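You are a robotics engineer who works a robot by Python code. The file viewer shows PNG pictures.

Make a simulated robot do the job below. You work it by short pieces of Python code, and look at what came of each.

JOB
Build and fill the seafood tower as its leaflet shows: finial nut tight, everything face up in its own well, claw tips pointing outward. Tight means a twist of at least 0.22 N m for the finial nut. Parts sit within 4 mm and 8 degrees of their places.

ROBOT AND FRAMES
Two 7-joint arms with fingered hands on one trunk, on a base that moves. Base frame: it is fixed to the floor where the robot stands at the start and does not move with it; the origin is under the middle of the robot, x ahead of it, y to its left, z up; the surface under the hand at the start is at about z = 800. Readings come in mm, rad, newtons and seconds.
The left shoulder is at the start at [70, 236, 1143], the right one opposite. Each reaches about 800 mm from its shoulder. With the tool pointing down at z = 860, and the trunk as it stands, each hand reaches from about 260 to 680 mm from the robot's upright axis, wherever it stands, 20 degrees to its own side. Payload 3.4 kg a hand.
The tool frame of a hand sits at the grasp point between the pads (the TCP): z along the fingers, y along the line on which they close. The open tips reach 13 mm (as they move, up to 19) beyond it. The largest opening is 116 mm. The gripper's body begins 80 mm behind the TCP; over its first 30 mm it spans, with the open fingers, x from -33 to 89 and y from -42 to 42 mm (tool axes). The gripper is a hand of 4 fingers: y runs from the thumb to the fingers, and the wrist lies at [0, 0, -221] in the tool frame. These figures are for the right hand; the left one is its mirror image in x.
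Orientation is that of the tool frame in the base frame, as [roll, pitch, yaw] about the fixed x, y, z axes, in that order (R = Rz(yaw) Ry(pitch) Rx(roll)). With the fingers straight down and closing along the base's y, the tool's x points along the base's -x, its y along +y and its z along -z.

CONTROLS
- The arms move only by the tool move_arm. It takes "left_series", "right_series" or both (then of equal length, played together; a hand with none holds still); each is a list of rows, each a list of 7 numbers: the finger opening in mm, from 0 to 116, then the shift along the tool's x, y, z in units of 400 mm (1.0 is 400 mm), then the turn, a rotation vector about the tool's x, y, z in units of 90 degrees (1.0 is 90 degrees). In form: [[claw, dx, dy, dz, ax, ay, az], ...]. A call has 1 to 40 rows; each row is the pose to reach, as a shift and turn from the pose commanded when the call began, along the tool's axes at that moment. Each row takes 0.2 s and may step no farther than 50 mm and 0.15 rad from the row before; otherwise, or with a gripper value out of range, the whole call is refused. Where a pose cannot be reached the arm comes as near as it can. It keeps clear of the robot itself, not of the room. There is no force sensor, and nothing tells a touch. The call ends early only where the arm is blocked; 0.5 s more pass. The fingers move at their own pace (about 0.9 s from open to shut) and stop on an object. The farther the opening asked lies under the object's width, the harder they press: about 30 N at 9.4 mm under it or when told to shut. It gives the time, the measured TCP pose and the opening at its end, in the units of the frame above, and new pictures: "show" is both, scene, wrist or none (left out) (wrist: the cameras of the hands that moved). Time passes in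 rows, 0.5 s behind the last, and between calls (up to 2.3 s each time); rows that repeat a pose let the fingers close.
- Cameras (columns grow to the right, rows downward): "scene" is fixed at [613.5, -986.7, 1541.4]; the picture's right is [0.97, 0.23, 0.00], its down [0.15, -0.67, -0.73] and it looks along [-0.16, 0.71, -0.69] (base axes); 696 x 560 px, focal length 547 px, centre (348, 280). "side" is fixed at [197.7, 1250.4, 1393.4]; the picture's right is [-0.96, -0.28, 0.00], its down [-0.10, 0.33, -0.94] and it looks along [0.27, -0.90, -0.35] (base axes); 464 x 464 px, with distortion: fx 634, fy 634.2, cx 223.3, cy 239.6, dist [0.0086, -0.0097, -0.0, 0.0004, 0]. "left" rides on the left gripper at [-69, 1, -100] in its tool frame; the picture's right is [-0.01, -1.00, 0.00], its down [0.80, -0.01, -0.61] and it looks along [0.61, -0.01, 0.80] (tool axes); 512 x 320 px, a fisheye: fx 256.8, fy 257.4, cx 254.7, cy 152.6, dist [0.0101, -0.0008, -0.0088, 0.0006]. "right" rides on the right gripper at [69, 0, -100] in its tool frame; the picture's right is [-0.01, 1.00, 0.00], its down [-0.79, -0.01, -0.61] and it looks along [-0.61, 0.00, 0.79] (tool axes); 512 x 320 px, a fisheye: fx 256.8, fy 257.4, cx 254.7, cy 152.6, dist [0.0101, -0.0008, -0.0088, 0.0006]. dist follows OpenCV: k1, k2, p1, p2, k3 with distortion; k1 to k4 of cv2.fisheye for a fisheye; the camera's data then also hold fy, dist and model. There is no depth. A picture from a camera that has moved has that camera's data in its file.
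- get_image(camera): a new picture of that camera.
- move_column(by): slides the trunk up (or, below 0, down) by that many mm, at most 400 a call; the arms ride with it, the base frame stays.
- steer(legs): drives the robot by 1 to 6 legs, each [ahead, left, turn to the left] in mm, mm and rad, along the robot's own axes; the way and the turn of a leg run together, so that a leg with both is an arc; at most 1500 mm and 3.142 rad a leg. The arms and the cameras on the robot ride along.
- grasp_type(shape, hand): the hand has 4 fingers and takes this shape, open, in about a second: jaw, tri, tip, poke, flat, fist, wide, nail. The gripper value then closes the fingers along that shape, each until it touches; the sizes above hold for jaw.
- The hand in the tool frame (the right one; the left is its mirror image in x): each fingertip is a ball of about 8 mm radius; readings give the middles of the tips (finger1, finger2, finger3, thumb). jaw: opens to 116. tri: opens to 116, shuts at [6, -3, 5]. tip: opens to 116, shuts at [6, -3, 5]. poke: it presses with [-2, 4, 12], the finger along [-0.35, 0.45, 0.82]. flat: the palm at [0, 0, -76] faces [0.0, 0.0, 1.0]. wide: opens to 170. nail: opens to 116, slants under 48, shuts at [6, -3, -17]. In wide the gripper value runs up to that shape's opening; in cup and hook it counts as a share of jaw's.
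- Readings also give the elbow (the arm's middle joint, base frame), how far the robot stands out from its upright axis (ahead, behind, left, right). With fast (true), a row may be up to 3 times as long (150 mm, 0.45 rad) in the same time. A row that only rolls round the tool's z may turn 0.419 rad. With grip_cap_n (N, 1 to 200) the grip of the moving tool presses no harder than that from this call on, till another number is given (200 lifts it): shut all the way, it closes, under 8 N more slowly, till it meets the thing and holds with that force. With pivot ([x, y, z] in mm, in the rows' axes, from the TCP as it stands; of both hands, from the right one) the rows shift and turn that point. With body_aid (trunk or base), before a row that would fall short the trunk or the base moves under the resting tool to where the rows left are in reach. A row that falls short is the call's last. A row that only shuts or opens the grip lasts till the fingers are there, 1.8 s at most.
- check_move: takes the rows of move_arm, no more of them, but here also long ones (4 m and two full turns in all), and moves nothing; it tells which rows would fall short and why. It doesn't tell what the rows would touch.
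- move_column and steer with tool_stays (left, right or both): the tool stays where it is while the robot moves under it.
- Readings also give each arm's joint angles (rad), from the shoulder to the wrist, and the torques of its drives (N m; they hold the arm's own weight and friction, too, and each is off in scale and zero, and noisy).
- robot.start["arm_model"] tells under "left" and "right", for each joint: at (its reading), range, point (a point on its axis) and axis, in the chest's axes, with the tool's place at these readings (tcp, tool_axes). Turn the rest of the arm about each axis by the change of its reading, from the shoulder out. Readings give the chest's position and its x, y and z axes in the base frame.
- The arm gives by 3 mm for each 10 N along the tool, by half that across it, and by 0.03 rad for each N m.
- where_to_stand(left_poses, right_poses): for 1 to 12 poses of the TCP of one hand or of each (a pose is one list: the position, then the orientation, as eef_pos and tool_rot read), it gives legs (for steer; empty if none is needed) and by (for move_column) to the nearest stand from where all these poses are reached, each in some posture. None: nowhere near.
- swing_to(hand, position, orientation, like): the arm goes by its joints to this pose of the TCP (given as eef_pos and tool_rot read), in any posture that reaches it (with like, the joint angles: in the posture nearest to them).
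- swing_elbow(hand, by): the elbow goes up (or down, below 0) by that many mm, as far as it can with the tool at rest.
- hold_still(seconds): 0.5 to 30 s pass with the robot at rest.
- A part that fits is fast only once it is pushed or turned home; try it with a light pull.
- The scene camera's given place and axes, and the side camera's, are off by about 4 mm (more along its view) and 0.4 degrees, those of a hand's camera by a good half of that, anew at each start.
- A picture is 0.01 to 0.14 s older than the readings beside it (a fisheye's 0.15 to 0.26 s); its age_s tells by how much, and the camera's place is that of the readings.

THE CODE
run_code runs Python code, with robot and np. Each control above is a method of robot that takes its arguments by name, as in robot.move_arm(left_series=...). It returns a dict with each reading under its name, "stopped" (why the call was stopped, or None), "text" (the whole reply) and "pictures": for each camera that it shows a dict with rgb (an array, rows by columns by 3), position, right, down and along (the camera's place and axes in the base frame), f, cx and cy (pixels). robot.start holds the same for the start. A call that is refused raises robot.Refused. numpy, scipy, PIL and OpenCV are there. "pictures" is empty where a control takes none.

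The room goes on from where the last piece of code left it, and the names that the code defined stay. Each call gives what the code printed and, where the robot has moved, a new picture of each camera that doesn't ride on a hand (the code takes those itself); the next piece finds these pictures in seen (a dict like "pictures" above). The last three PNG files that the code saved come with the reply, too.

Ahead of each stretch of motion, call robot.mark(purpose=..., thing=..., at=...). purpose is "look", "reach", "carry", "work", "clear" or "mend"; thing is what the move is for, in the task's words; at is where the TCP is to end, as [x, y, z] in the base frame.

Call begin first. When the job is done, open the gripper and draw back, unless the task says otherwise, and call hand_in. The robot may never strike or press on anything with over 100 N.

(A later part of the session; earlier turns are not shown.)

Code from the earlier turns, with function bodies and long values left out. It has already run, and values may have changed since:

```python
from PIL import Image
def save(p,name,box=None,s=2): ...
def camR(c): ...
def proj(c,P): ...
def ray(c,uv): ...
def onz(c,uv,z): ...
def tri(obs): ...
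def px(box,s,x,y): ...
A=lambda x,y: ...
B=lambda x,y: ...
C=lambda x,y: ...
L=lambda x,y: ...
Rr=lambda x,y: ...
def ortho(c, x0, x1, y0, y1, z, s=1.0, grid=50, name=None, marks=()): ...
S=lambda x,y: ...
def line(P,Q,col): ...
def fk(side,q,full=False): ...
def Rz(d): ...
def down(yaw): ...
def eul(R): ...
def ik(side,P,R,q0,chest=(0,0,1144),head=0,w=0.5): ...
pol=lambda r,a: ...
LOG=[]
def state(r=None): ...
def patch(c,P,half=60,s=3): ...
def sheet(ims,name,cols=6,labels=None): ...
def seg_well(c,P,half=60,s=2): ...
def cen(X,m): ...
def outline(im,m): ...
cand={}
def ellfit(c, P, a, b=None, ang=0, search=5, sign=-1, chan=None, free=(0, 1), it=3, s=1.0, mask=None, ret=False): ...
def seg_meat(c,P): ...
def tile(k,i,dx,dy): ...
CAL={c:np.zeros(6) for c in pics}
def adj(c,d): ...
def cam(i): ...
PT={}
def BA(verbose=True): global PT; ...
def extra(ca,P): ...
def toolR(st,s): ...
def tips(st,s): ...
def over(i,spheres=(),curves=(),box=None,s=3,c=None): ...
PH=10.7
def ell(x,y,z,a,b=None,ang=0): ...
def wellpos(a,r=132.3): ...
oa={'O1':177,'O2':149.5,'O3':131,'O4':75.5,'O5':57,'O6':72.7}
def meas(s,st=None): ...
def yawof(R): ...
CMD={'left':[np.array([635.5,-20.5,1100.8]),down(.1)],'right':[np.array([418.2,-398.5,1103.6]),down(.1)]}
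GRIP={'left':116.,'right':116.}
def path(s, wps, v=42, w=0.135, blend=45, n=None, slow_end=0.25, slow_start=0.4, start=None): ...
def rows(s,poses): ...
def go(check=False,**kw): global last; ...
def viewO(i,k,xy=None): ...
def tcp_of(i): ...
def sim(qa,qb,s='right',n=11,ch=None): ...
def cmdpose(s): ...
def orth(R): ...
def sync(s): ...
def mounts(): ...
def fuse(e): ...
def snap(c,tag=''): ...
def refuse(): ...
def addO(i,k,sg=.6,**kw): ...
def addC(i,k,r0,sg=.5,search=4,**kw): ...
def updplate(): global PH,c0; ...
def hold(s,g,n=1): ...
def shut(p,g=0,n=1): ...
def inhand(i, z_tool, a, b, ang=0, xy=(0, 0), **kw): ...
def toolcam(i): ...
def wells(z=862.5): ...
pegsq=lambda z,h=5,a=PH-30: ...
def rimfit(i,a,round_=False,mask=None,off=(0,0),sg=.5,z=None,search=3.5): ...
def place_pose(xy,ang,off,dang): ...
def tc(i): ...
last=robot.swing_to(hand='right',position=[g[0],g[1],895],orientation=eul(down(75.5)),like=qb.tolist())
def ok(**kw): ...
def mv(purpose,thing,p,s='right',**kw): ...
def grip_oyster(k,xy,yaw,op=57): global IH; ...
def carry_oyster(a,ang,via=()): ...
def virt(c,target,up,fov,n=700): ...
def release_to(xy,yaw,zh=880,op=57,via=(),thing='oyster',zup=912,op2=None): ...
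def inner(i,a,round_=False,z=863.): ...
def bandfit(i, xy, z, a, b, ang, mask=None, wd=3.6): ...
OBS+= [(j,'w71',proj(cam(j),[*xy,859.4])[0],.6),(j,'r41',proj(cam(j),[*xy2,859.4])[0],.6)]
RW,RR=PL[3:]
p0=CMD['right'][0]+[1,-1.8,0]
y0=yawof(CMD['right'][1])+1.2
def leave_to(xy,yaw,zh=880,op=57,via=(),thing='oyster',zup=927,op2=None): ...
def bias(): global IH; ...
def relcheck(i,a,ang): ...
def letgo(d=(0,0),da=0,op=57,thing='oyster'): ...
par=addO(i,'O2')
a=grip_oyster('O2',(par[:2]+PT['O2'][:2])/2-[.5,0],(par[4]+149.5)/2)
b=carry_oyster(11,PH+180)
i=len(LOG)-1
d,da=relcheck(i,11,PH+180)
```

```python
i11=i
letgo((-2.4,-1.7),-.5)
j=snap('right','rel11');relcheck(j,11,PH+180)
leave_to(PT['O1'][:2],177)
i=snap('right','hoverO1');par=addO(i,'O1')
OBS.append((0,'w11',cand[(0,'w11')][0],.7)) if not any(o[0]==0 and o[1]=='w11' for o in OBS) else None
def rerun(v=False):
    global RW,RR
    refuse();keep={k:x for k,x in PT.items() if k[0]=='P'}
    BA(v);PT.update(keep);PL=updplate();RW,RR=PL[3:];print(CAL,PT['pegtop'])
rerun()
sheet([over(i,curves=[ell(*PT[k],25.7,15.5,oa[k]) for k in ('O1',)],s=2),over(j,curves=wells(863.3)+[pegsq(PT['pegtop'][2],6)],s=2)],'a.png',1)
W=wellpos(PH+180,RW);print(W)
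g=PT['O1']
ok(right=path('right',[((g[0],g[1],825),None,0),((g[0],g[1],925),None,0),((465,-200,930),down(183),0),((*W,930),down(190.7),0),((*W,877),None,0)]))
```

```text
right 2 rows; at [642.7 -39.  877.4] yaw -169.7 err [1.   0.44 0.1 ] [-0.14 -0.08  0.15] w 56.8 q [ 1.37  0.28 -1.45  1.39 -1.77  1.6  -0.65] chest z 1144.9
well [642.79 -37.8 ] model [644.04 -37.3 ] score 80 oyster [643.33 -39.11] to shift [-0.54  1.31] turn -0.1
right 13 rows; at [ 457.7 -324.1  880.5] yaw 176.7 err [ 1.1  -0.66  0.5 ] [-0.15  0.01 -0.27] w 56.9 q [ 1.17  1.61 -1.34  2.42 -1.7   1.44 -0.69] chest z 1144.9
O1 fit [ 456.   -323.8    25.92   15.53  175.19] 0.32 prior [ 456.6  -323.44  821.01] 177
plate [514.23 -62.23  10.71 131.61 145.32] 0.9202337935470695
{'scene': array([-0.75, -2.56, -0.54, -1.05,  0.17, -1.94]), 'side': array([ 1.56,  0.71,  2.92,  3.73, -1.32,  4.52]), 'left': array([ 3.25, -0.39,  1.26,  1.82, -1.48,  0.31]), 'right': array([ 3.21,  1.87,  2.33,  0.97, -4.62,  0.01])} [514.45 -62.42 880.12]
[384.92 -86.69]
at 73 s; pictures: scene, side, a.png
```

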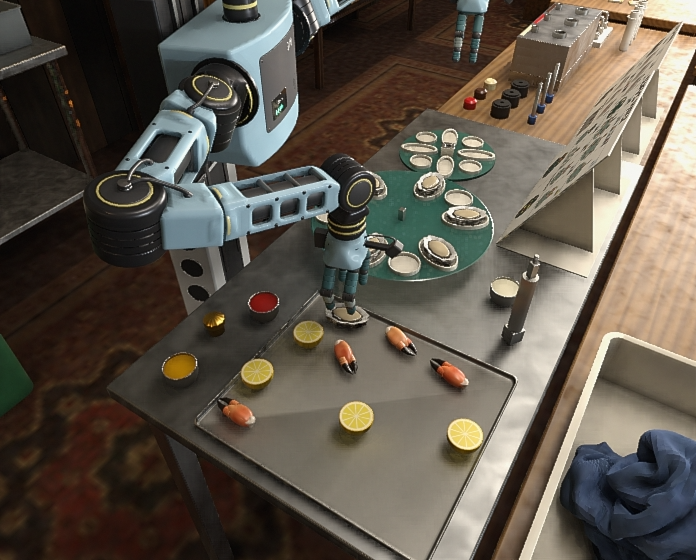

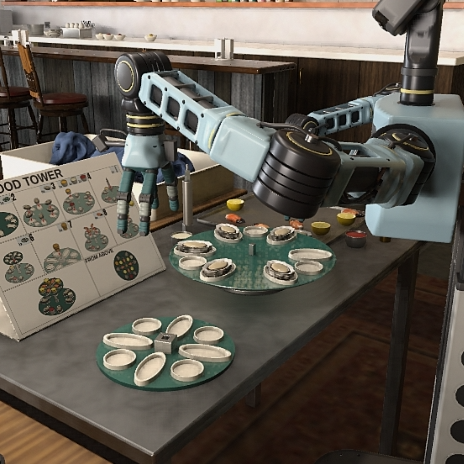

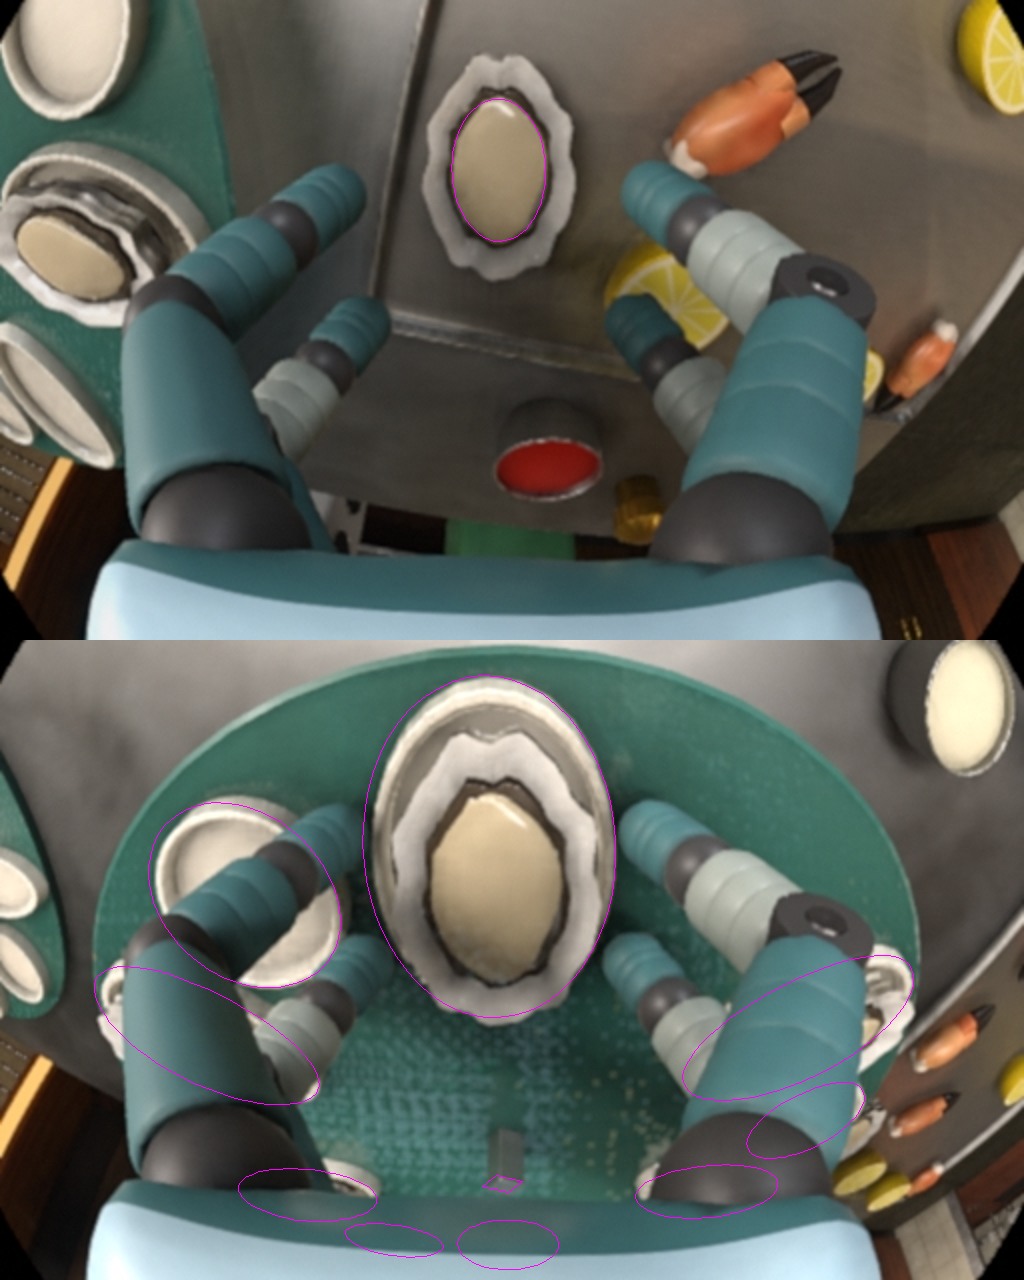

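```python
print(tri([(cam(0),B(541,62)[1]),(cam(3),Rr(644,187)[1]),(cam(5),Rr(678,32)[1]),(cam(i),px((0,0),2,374,312))]))
print(tri([(cam(0),B(1131,325)[1]),(cam(3),Rr(501,457)[1]),(cam(5),Rr(514,381)[1]),(cam(1),C(411,209)[1])]))
print(tri([(cam(0),B(168,461)[1]),(cam(3),Rr(256,74)[1]),(cam(1),C(1022,187)[1])]))
for z in (803,808,812):print(z,onz(cam(i),px((0,0),2,400,170),z),onz(cam(i),px((0,0),2,424,45),z))
Image.fromarray(over(i,box=(150,0,320,200),s=5)).save('a.png')
```

```text
(array([ 391.1, -264. ,  806.6]), [[0.5, 1.0], [0.2, 1.6], [0.6, -1.8], [0.1, 0.0]])
(array([ 758.9, -390.9,  807.7]), [[-0.7, 0.1], [0.7, -0.1], [-0.7, 0.6], [-0.8, 0.1]])
(array([ 278.1, -586.4,  806.7]), [[-0.4, -0.7], [-0.8, 0.8], [0.1, 1.9]])
803 [ 453.69 -286.42  803.  ] [ 498.91 -301.33  803.  ]
808 [ 455.64 -287.68  808.  ] [ 499.58 -302.16  808.  ]
812 [ 457.2  -288.68  812.  ] [ 500.11 -302.83  812.  ]
at 73 s; pictures: a.png
```

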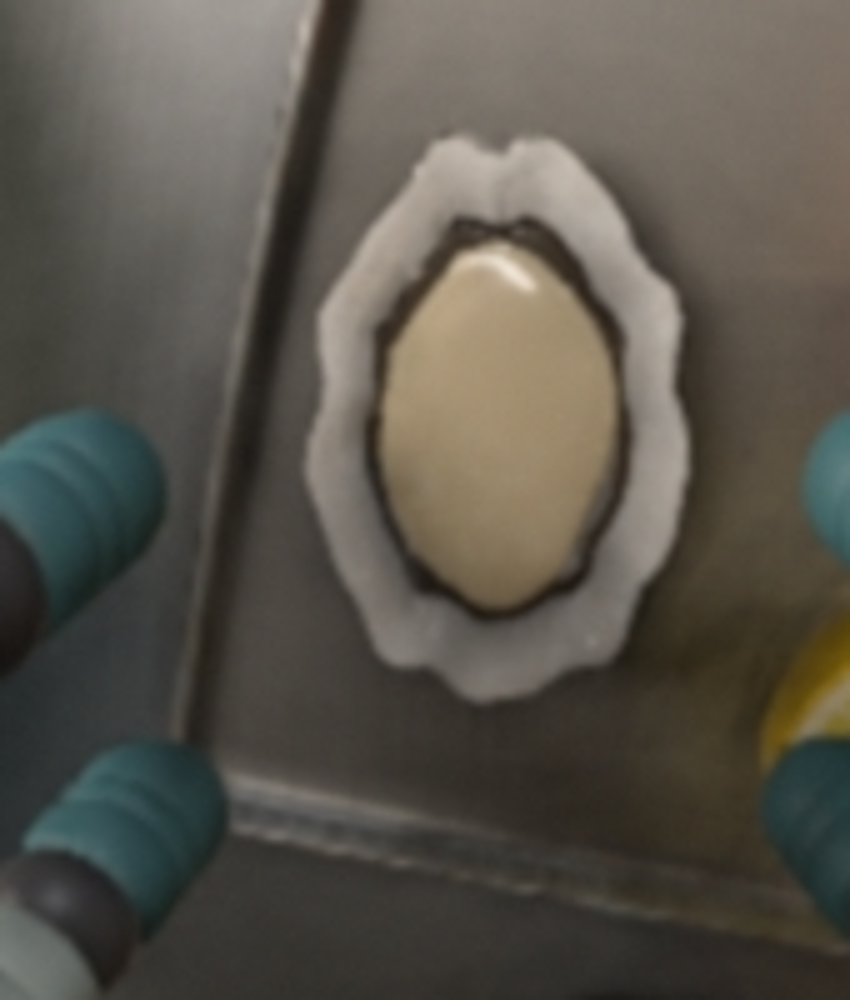

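```python
a=grip_oyster('O1',(456.2,-323.7),175.8,op=55);bias()
assert 33<last['right_grip_width']<46
b=carry_oyster(191,PH+180,via=[((465,-200,930),down(183),0)])
i=len(LOG)-1;d,da=relcheck(i,191,PH+180)
sheet([a,b],'a.png',1)
```

```text
right 6 rows; at [ 455.9 -322.4  826.1] yaw 176.0 err [-0.3  1.3  0.8] [-0.09  0.06  0.19] w 39.5 q [ 1.05  1.55 -1.43  2.36 -1.85  1.32 -0.65] chest z 1144.9
in hand [ 0.43  0.02 26.09 15.47 -0.01] 0.33 [[19.4, 27.6, 5.1], [-18.8, 27.8, 3.6], [-18.8, -27.0, 4.0], [18.2, -26.3, 3.7]]
right 12 rows; at [386.3 -85.9 877.5] yaw -169.1 err [1.64 0.82 0.2 ] [ 0.1  -0.04  0.17] w 39.6 q [ 1.27  0.62 -1.55  2.48 -1.85  1.67  0.08] chest z 1147.6
in hand [ 0.67 -0.03 26.18 15.7   0.15] 0.31
P191 fit [385.47 -86.42  26.07  15.71 190.7 ] 0.3 prior [384.92 -86.69 872.9 ] 190.7119492065744
well [384.67 -87.44] model [384.92 -86.69] score 80 oyster [386.3  -86.27] to shift [-1.62 -1.17] turn -0.1
at 79 s; pictures: scene, side, a.png
```

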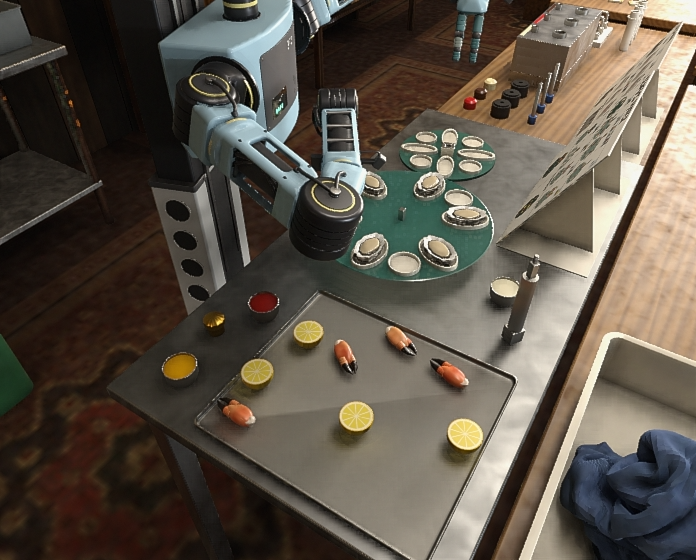

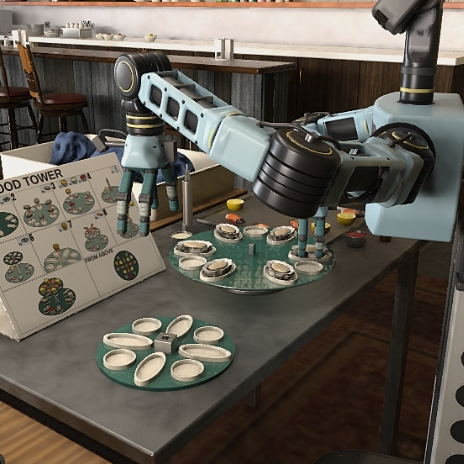

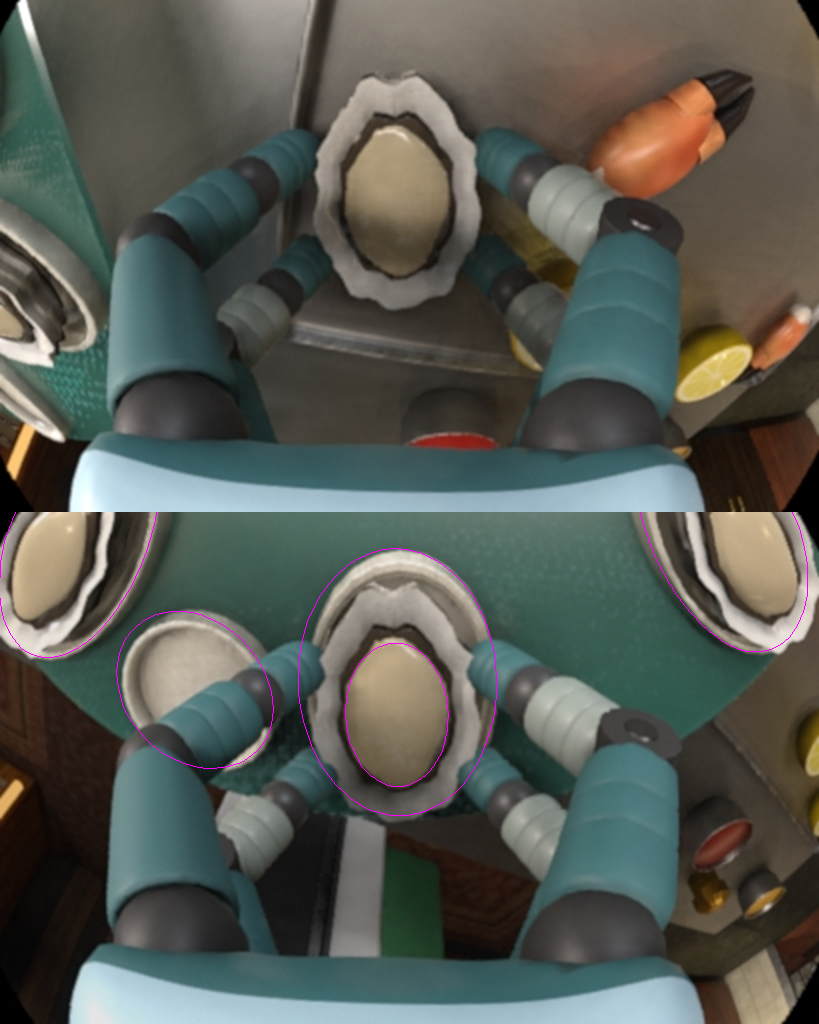

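```python
letgo((-1.5,-1.1),0)
j=snap('right','rel191');relcheck(j,191,PH+180)
k=[n for n,e in enumerate(LOG) if e['tag']=='hoverO1'][0];c=toolcam(k)
for nm,uv in dict(dip=(683,236),pip=(824,284),dipT=(292,228),pipT=(165,300),mcp=(745,530)).items():
    d=ray(c,px((0,0),2,*uv));print(nm,c['position']+d*(-19-c['position'][0])/d[0])
cups=lambda k,zb=800.5,rb=22:[ell(*PT[k][:2],831.5,27.7),ell(*PT[k][:2],zb,rb)]
a=over(k,curves=cups('red'),box=(230,185,350,285),s=6);a2=over(k,box=(230,185,350,285),s=6)
b=over(1,curves=cups('red')+cups('yel'),box=(335,200,425,260),s=8);b2=over(1,box=(335,200,425,260),s=8)
sheet([a,a2,b,b2],'a.png',2)
print(PT['white'],PT['red'],PT['yel'],PT['posttop'])
```

```text
right 2 rows; at [383.6 -88.4 877.2] yaw -169.1 err [ 0.44 -0.58 -0.1 ] [ 0.1  -0.04  0.17] w 56.6 q [ 1.27  0.63 -1.55  2.49 -1.85  1.67  0.09] chest z 1147.6
well [384.42 -87.94] model [384.92 -86.69] score 80 oyster [385.09 -88.22] to shift [-0.67  0.28] turn -0.3
dip [-19.    36.74  16.59]
pip [-19.    60.61  32.35]
dipT [-19.   -41.24  11.41]
pipT [-19.   -59.21  35.73]
mcp [-19.    27.86  76.87]
[ 733.95 -197.81  830.81] [ 303.39 -337.5   831.76] [ 219.25 -506.16  832.16] [ 751.1  -293.77  991.87]
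at 80 s; pictures: scene, side, a.png
```

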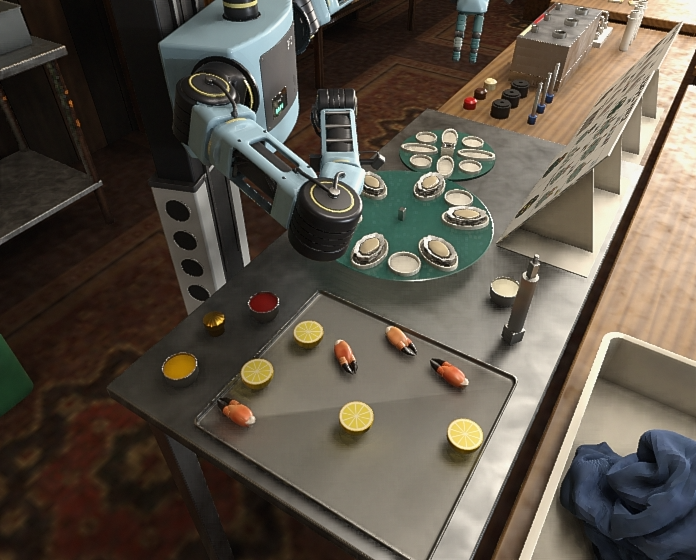

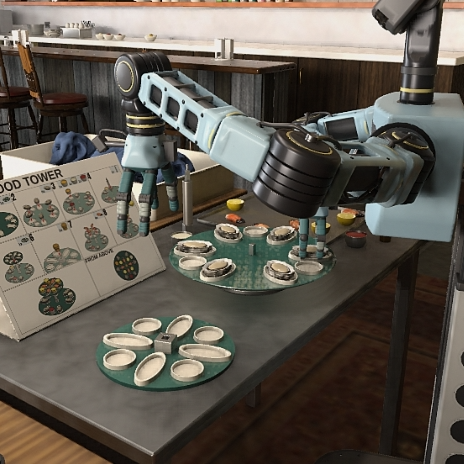

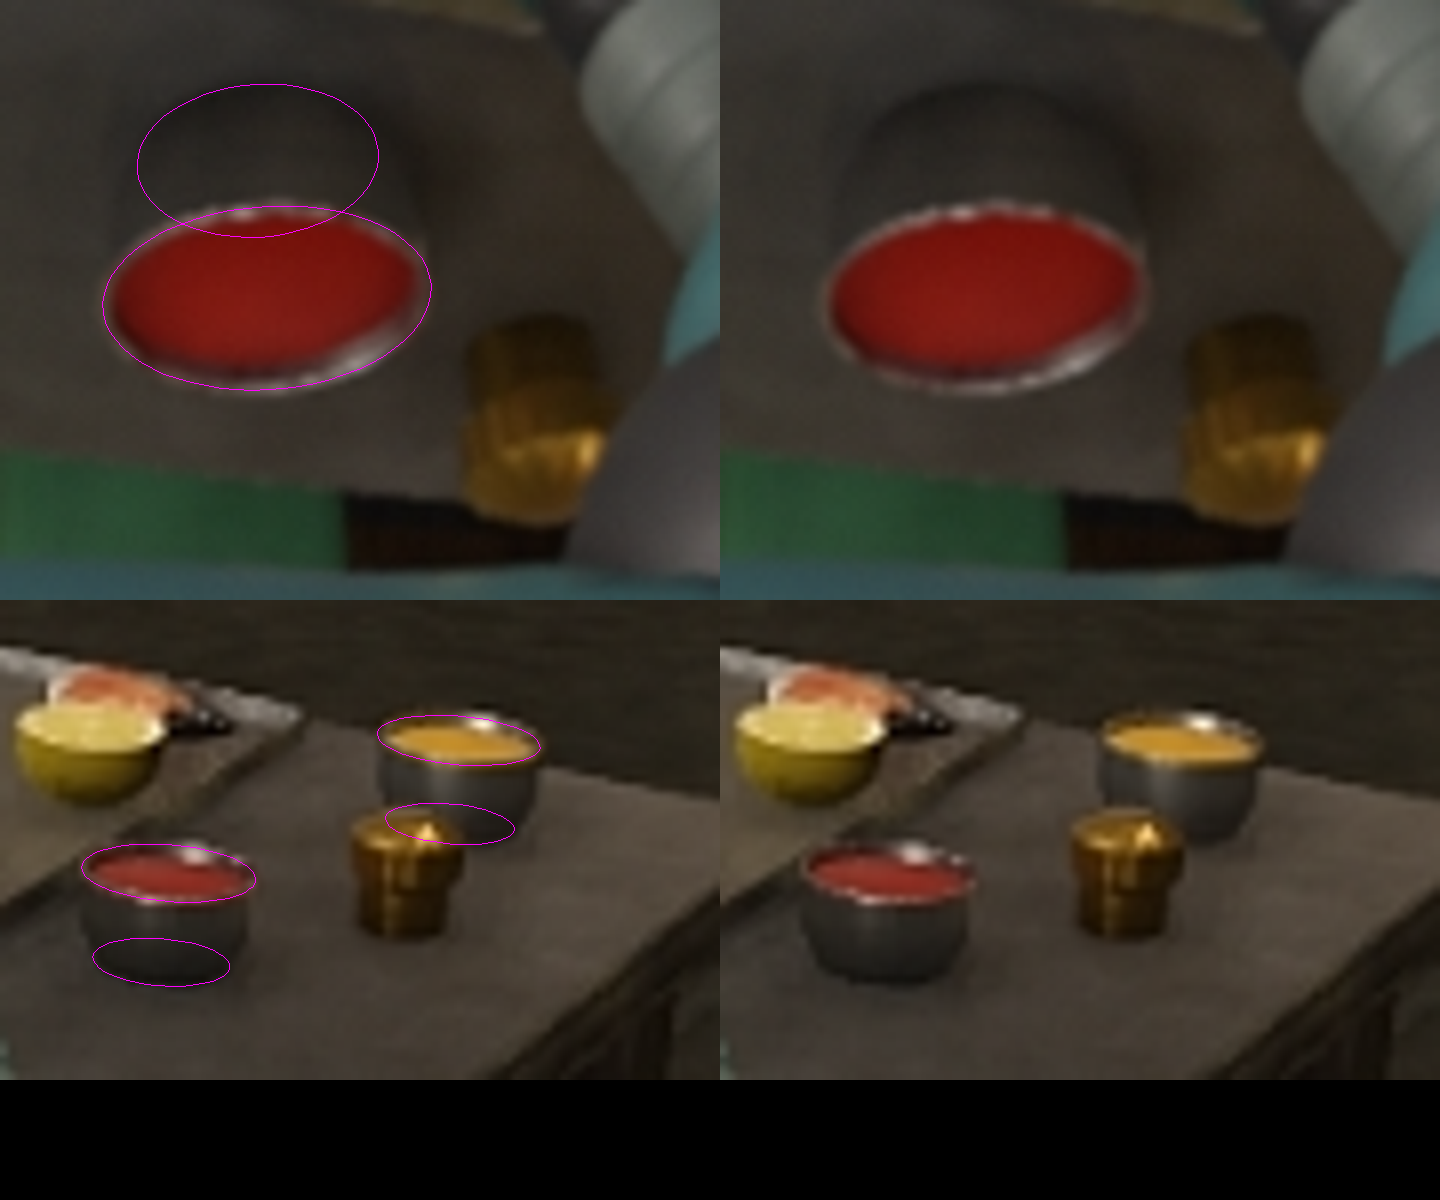

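```python
leave_to(PT['white'][:2],142,zh=885,thing='white sauce cup',zup=925,op2=62)
i=snap('right','hoverWhite')
def cupfit(c,P,**kw):
    # bright thin rim: ring search
    g=c['rgb'].astype(np.float32).mean(2);return ellfit(c,P,27.7,search=3,free=(0,1,2),**kw)
print(cupfit(cam(i),PT['white']))
Image.fromarray(over(i,curves=cups('white'),s=2.5)).save('a.png')
save(snap('scene') and LOG[-1]['p'],'b.png',(420,150,600,370),5)
```

```text
right 13 rows; at [ 734.7 -199.1  885.7] yaw 142.2 err [ 0.75 -1.29  0.7 ] [-0.09  0.22  0.18] w 59.9 q [ 1.39  0.46 -1.37  1.07 -1.77  1.59 -0.32] chest z 1148.2
(array([ 735.9 , -196.95,   27.83,   27.83,    0.  ]), np.float64(0.21903763183196576))
at 83 s; pictures: scene, side, a.png, b.png
```

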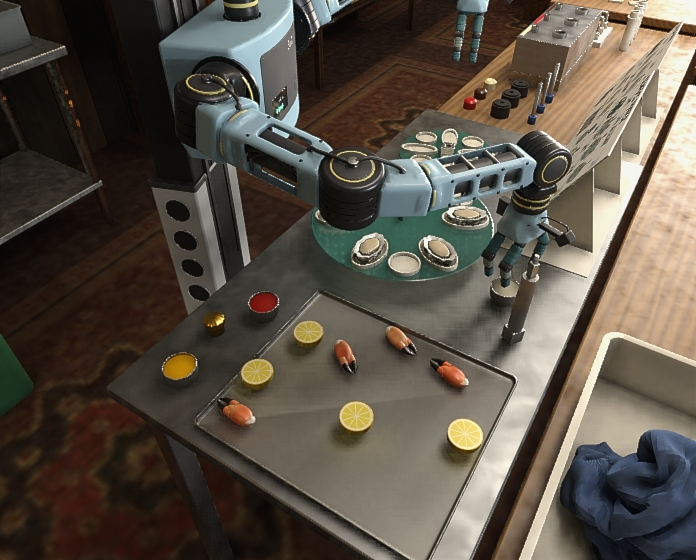

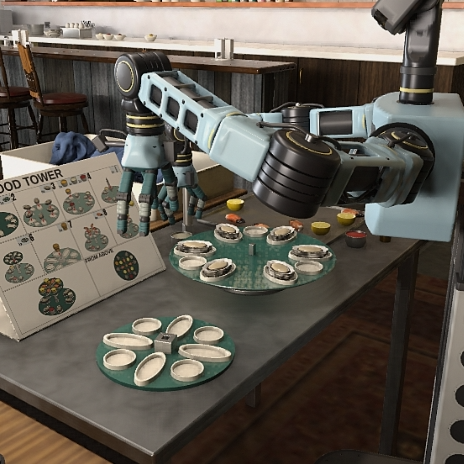

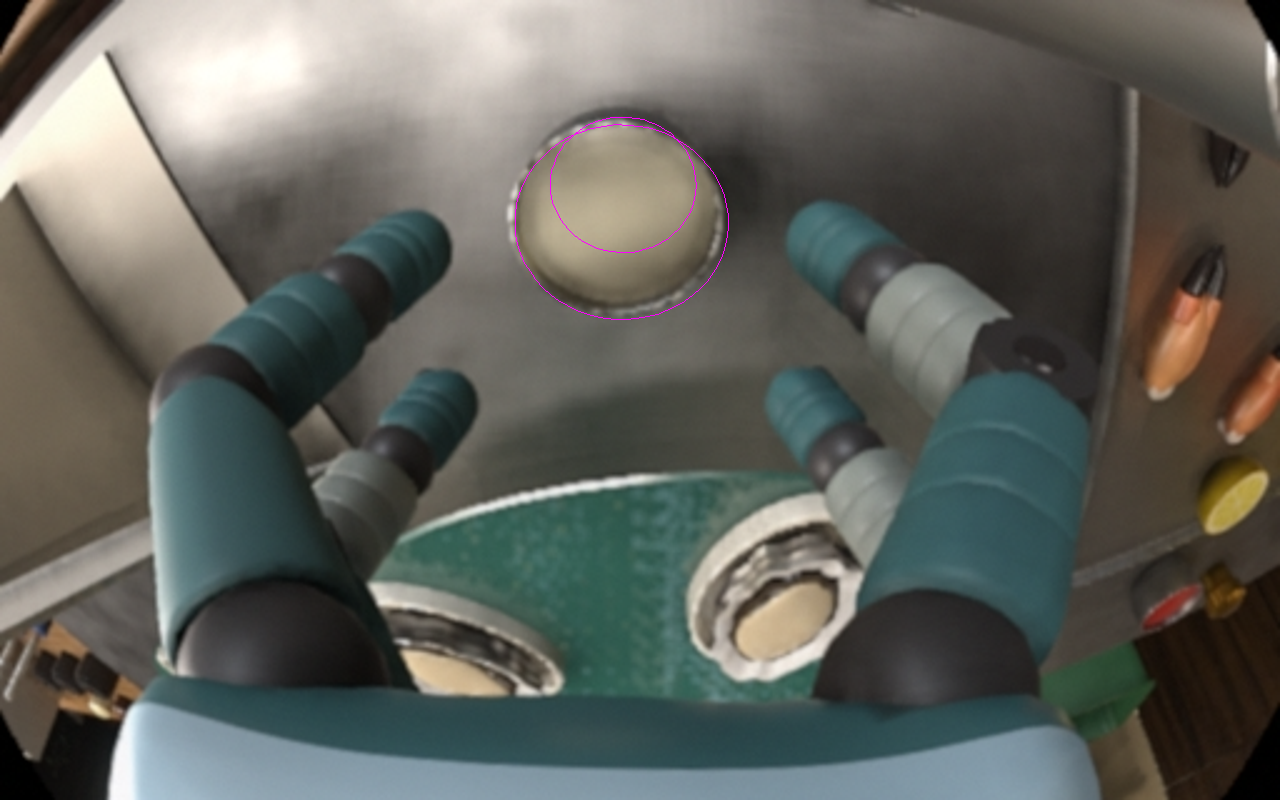

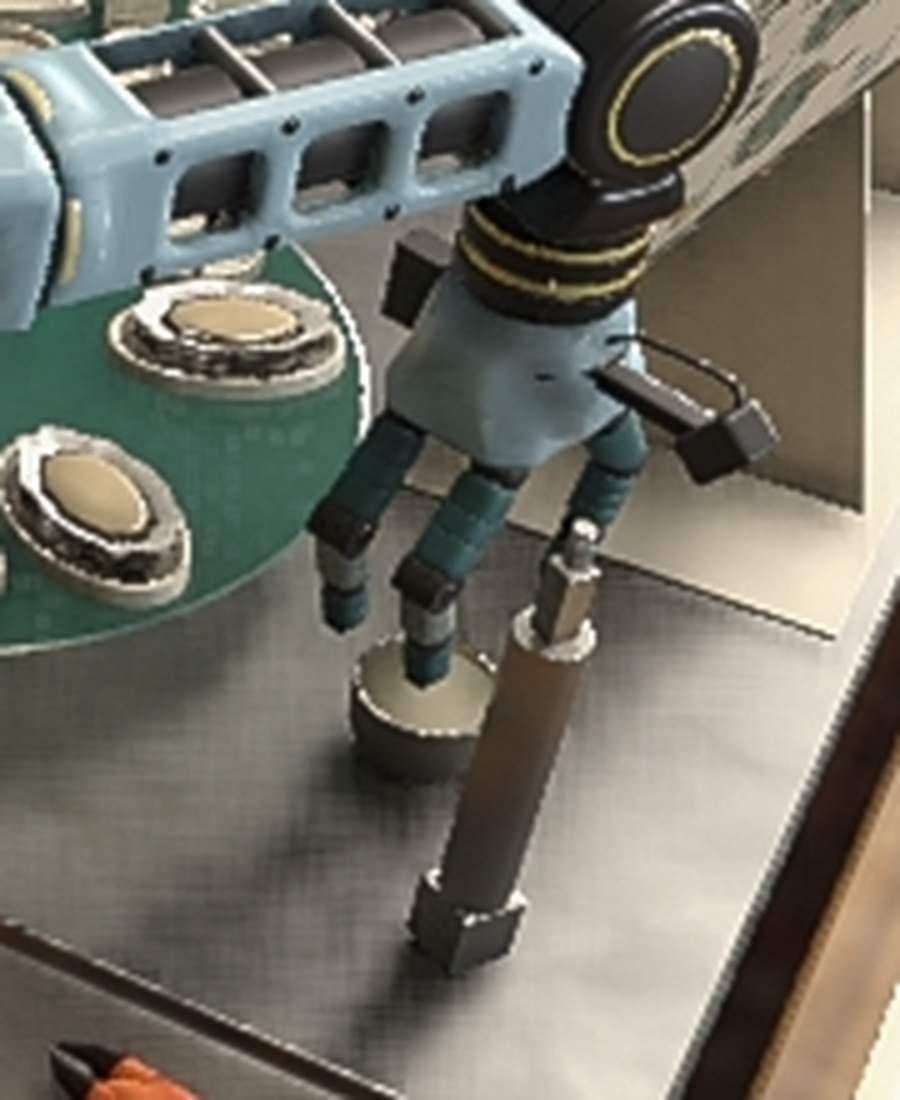

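```python
def grip_round(thing,xy,z,ztop,r,yaw=None,op=60,cap=12,chan=None,sign=-1):
    global IH
    p=path('right',[((*xy,z+26),None if yaw is None else down(yaw),op),((*xy,z),None,op)],v=26,blend=5)
    mv('reach',thing,shut(p),grip_cap_n=cap)
    i=snap('right','grip '+thing);zt=tc(i)[2]-ztop
    par,q=inhand(i,zt,r,r,search=3,free=(0,1,2),chan=chan);print('in hand',par,round(q,2),last['right_fingertips']);IH=(par,zt)
    return over(i,curves=[ell(par[0],par[1],-zt,par[2])],s=1.6,c=toolcam(i))
def carry_round(thing,W,z,yaw,r,via=(),zup=925,zov=None,chan=None,v=36):
    par,zt=IH
    xy,yaw=place_pose(W,yaw,par[:2],0);p0=CMD['right'][0]
    p=path('right',[((p0[0],p0[1],zup),None,0)]+list(via)+[((*xy,zov or zup+12),down(yaw),0),((*xy,z),None,0)],slow_start=.2,slow_end=.12,blend=30,v=v,w=.12)
    mv('carry',thing,p)
    i=snap('right','in '+thing);par,q=inhand(i,zt,r,r,search=3,free=(0,1,2),chan=chan);print('in hand',par,round(q,2))
    P,R=LOG[i]['tcp'];o=P[:2]+Rz(yawof(R))[:2,:2]@par[:2];print('object',o,'target',W,'to shift',W-o)
    return i,o
a=grip_round('white sauce cup',(735.3,-197.0),828,831.7,27.7)
assert 36<last['right_grip_width']<50
W=wellpos(PH+270,RR)
i,o=carry_round('white sauce cup',W,828+54,PH+180,27.7,via=[((660,-195,935),down(150),0)])
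def roundcheck(i,W,z=863.3,r=29.3):
    yaw=yawof(LOG[i]['tcp'][1]);xy,s_=bandfit(i,W,z,r,r,0,mask=lambda t:abs((t-yaw)%360-180)<55);print('well',xy,'model',W,'score %.0f'%s_);return xy
xy=roundcheck(i,W)
sheet([a,over(i,curves=wells(863.3)+[ell(*o,tc(i)[2]-IH[1],27.7)],s=1.6)],'a.png',1)
```

```text
right 6 rows; at [ 735.  -197.2  827.9] yaw 142.2 err [-0.3 -0.2 -0.1] [-0.07  0.06  0.18] w 39.5 q [ 1.3   0.42 -1.4   1.   -1.81  1.48 -0.34] chest z 1148.1
in hand [ 1.15 -0.44 28.18 28.18  0.  ] 0.11 [[18.8, 26.6, 4.0], [-19.0, 27.0, 3.7], [-18.8, -25.6, 4.5], [19.0, -25.6, 4.3]]
right 15 rows; at [ 543.1 -206.3  882.2] yaw -169.5 err [ 0.64 -1.07  0.2 ] [-0.32  0.29 -0.17] w 39.4 q [ 1.28  0.99 -1.4   2.1  -1.74  1.59 -0.66] chest z 1148.3
in hand [ 1.2  -0.1  28.25 28.25  0.  ] 0.28
object [ 541.23 -206.12] target [ 541.24 -205.02] to shift [0.02 1.1 ]
well [ 541.99 -206.52] model [ 541.24 -205.02] score 71
at 90 s; pictures: scene, side, a.png
```

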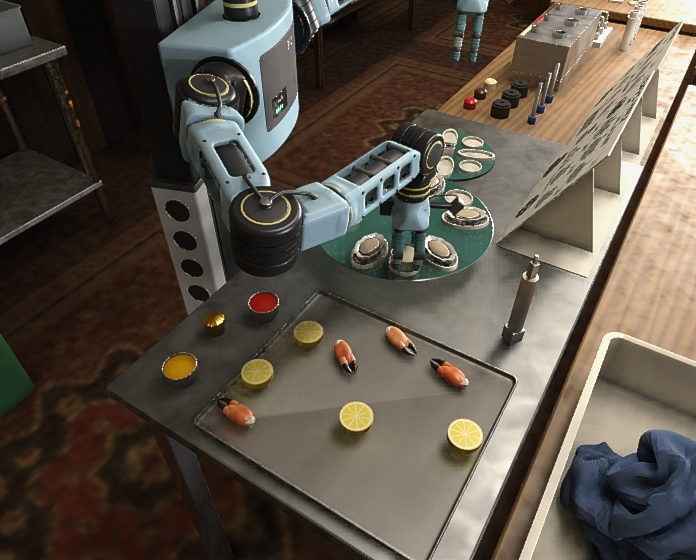

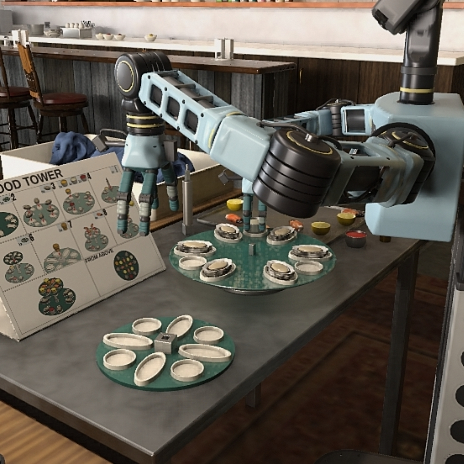

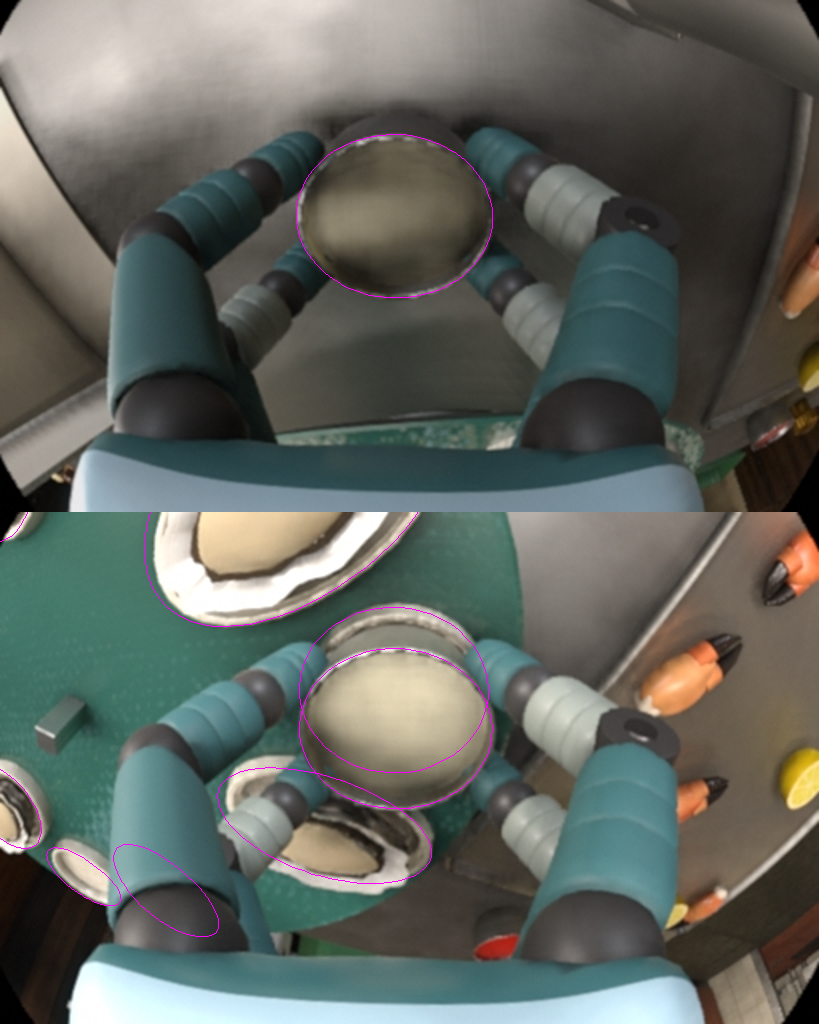

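```python
OBS.append((i,'r281',proj(cam(i),[*xy,859.7])[0],.7))
letgo((0,0),0,op=56,thing='white sauce cup')
j=snap('right','relWhite');print(inhand(j,IH[1],27.7,27.7,search=3,free=(0,1,2)))
robot.mark(purpose='clear',thing='white sauce cup',at=[542,-205,1037])
last=robot.move_column(by=155);state();print(sync('right'),sync('left'))
i=snap('right','high');il=snap('left','high')
Image.fromarray(over(i,curves=wells(863.3)+[ell(*wellpos(PH+270,RR),886,27.7)],s=2.5)).save('a.png')
g=PT['red'];W=wellpos(PH+150,RR)
pa=path('right',[((350,-335,900),down(110),60),((g[0],g[1],866),down(100),60)],blend=60)
pb=path('right',[((g[0],g[1],828),None,60)],start=pa[-1][:2])
pc=path('right',[((g[0],g[1],865),None,0),((430,-290,925),down(85),0),((440,-120,935),down(72),0),((*W,935),down(70.7),0),((*W,882),None,0)],start=pb[-1][:2])
print(len(pa),len(pb),len(pc),ok(right=pa+pb+pc))
```

```text
right 1 rows; at [ 543.2 -206.3  882.4] yaw -169.5 err [ 0.74 -1.07  0.4 ] [-0.32  0.29 -0.17] w 55.9 q [ 1.28  0.99 -1.4   2.1  -1.74  1.59 -0.65] chest z 1148.2
(array([ 1.16, -0.12, 28.19, 28.19,  0.  ]), np.float64(0.26500069789315855))
left [589.9, 341.6, 1224.7] [3.141, -0.002, -3.137] w 115.8 q [1.92, 1.189, -1.536, 1.707, -1.388, 1.908, -1.019] tq [11.37, -3.14, 6.1, 0.11, 0.17, 0.08, 0.05] el [325.5, 465.1, 1344.6]
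right [543.8, -205.4, 1035.7] [3.137, 0.006, 0.184] w 55.9 q [1.307, 0.991, -1.412, 2.103, -1.726, 1.593, -0.654] tq [9.83, 1.93, 6.12, 1.01, 0.08, 0.06, 0.06] el [381.6, -461.4, 1257.7]
stopped None t 93.3 chest [143.5, -13.8, 1297.3] base [139.5, -16.0, 0.003]
[  0.65  -0.82 155.08] [  0.   0. 155.]
14 3 15 True
at 93 s; pictures: scene, side, a.png
```

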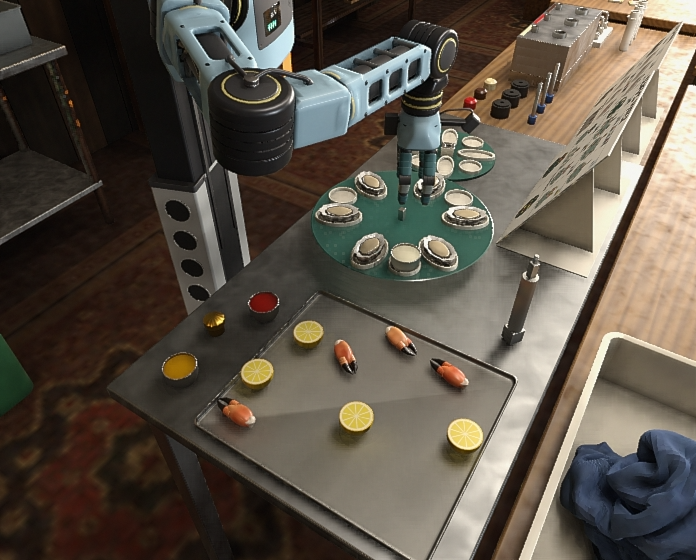

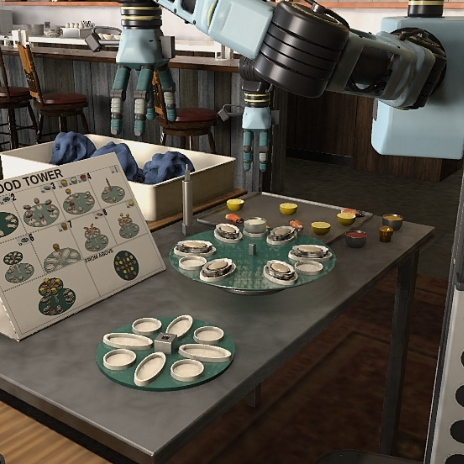

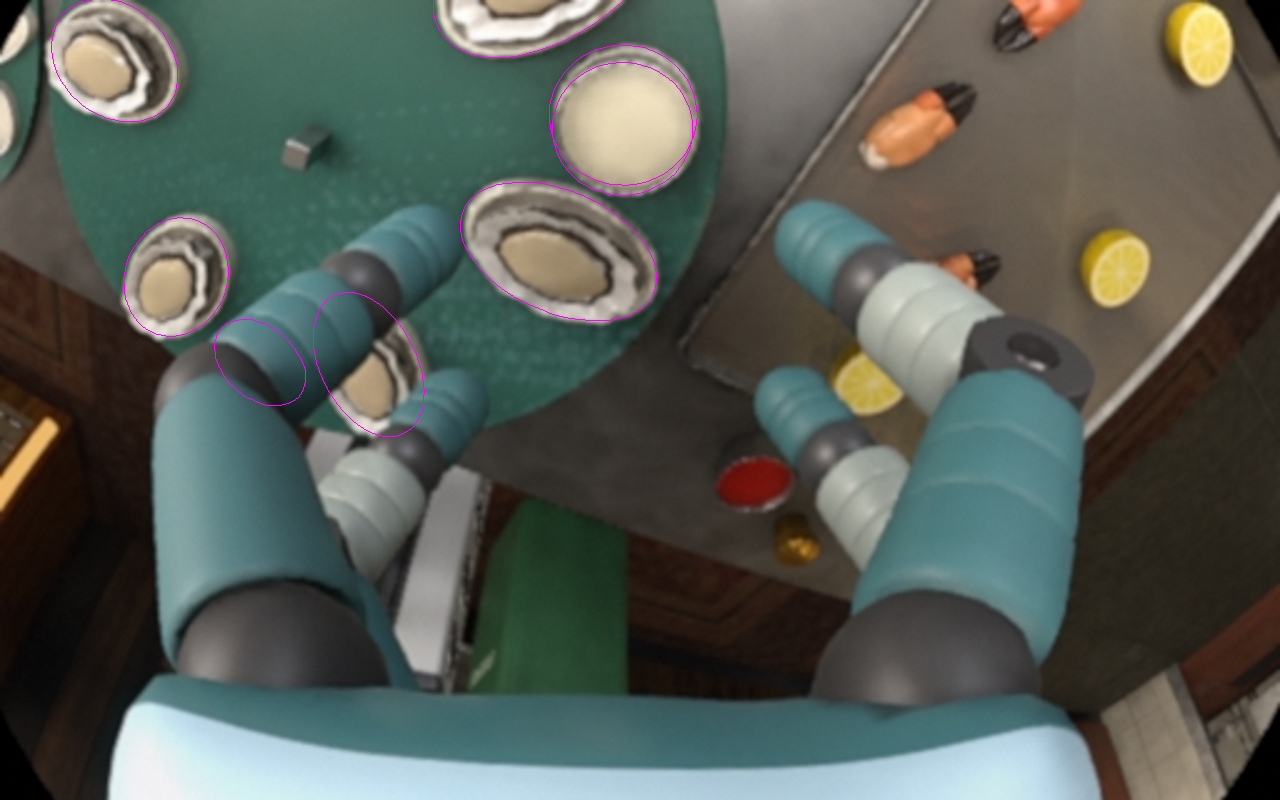

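```python
OBS.append((i,'pegtop',px((0,0),2.5,297,155),.4))
addC(i,'lem3',25.9,chan=(.5,.5,-.3));addC(i,'lem4',25.9,chan=(.5,.5,-.3))
mv('reach','red sauce cup',pa)
i=snap('right','hoverRed');par,q=cupfit(cam(i),[*PT['red'][:2],832.5]);print(par,q,PT['red'],last['right_elbow'])
Image.fromarray(over(i,curves=cups('red'),s=2.5)).save('a.png')
```

```text
lem3 fit [ 520.41 -534.86   26.22   26.22    0.  ] 0.13 prior [ 519.93 -533.62  830.  ]
lem4 fit [ 683.45 -528.79   26.42   26.42    0.  ] 0.13 prior [ 682.26 -527.72  830.07]
right 14 rows; at [ 302.  -336.9  865.6] yaw 100.0 err [-1.39  0.6  -0.4 ] [0.09 0.17 0.02] w 58.9 q [ 0.7   1.72 -1.85  2.47 -2.57  0.86  0.96] chest z 1296.9
[ 304.8  -337.3    28.01   28.01    0.  ] 0.10184268277262484 [ 303.39 -337.5   831.76] [194.1, -522.0, 1304.0]
at 97 s; pictures: scene, side, a.png
```

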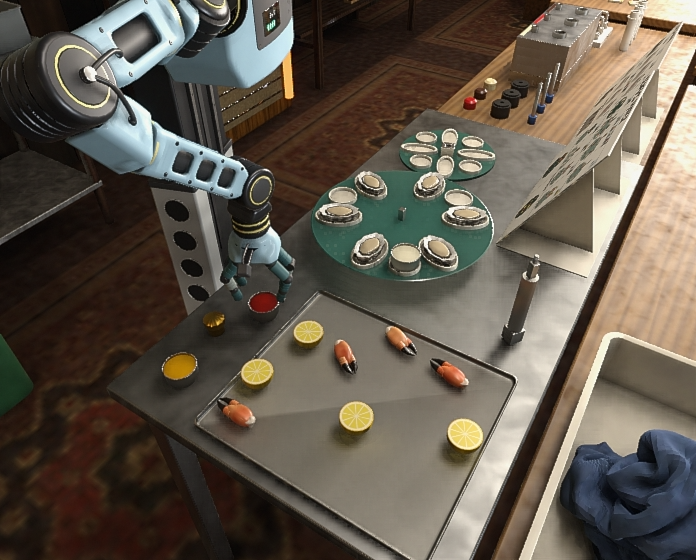

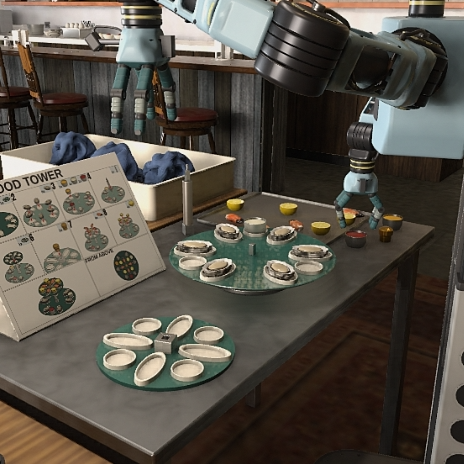

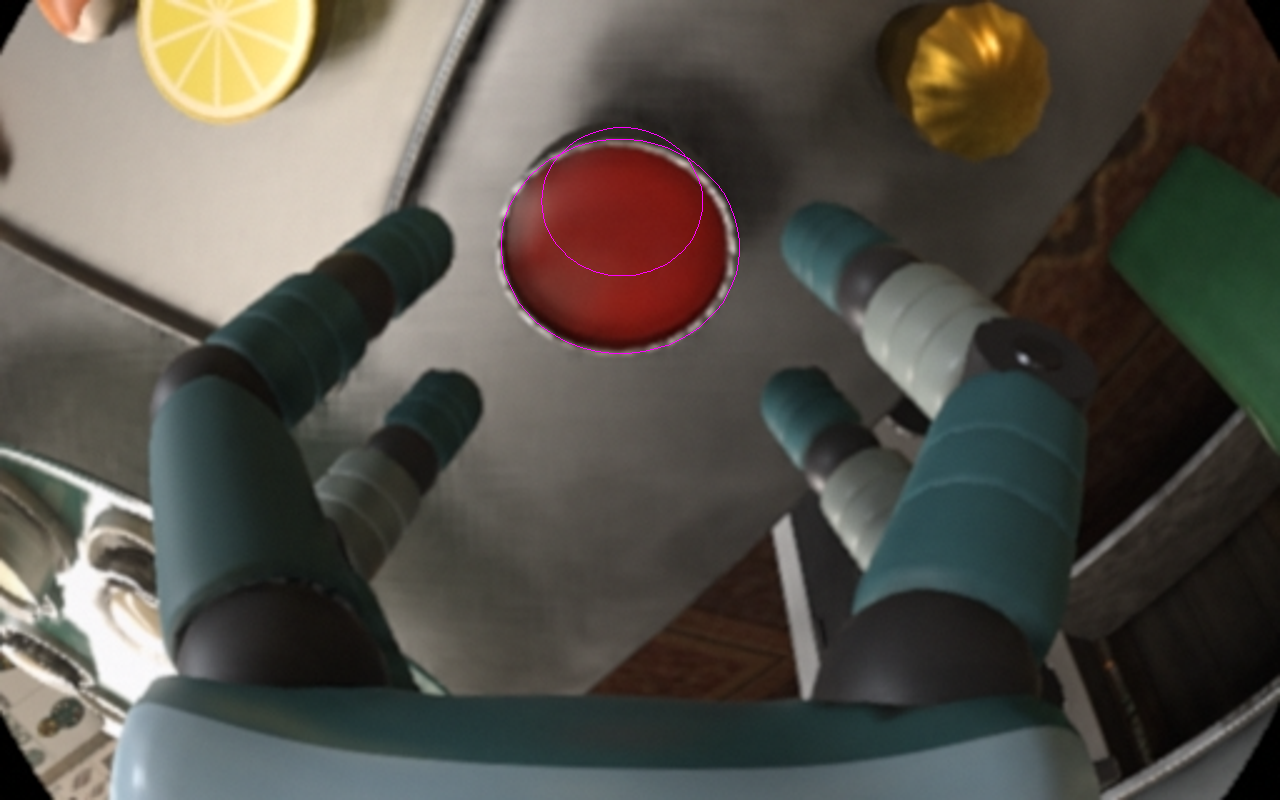

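```python
OBS.append((i,'red',proj(cam(i),[par[0],par[1],832.5])[0],.4));ired=i
a=grip_round('red sauce cup',(304.7,-337.5),828,832.7,27.8,op=59)
assert 36<last['right_grip_width']<50
W=wellpos(PH+150,RR)
i,o=carry_round('red sauce cup',W,828+54,PH+60,27.8,via=[((405,-295,930),down(88),0),((415,-140,937),down(75),0)],zup=872,zov=937)
xy=roundcheck(i,W)
sheet([a,over(i,curves=wells(863.3)+[ell(*o,tc(i)[2]-IH[1],27.7)],s=1.6)],'a.png',1)
```

```text
right 5 rows; at [ 304.5 -337.2  826.3] yaw 100.0 err [-0.2  0.3 -1.7] [0.09 0.17 0.02] w 39.9 q [ 0.67  1.58 -1.88  2.33 -2.64  0.82  1.03] chest z 1296.8
in hand [-0.45 -0.38 27.55 27.55  0.  ] 0.11 [[18.3, 27.2, 4.7], [-18.7, 26.9, 4.2], [-19.4, -27.4, 3.6], [18.9, -26.7, 3.8]]
right 17 rows; at [376.1 -12.5 882.6] yaw 70.7 err [-0.76  1.18  0.6 ] [-0.23  0.04  0.03] w 38.1 q [ 0.89  0.34 -1.72  2.05 -2.32  1.57  2.1 ] chest z 1297.8
in hand [-0.2  -0.35 27.61 27.61  0.  ] 0.1
object [375.73 -12.67] target [377.07 -14.23] to shift [ 1.34 -1.56]
well [373.57 -15.23] model [377.07 -14.23] score 63
at 103 s; pictures: scene, side, a.png
```

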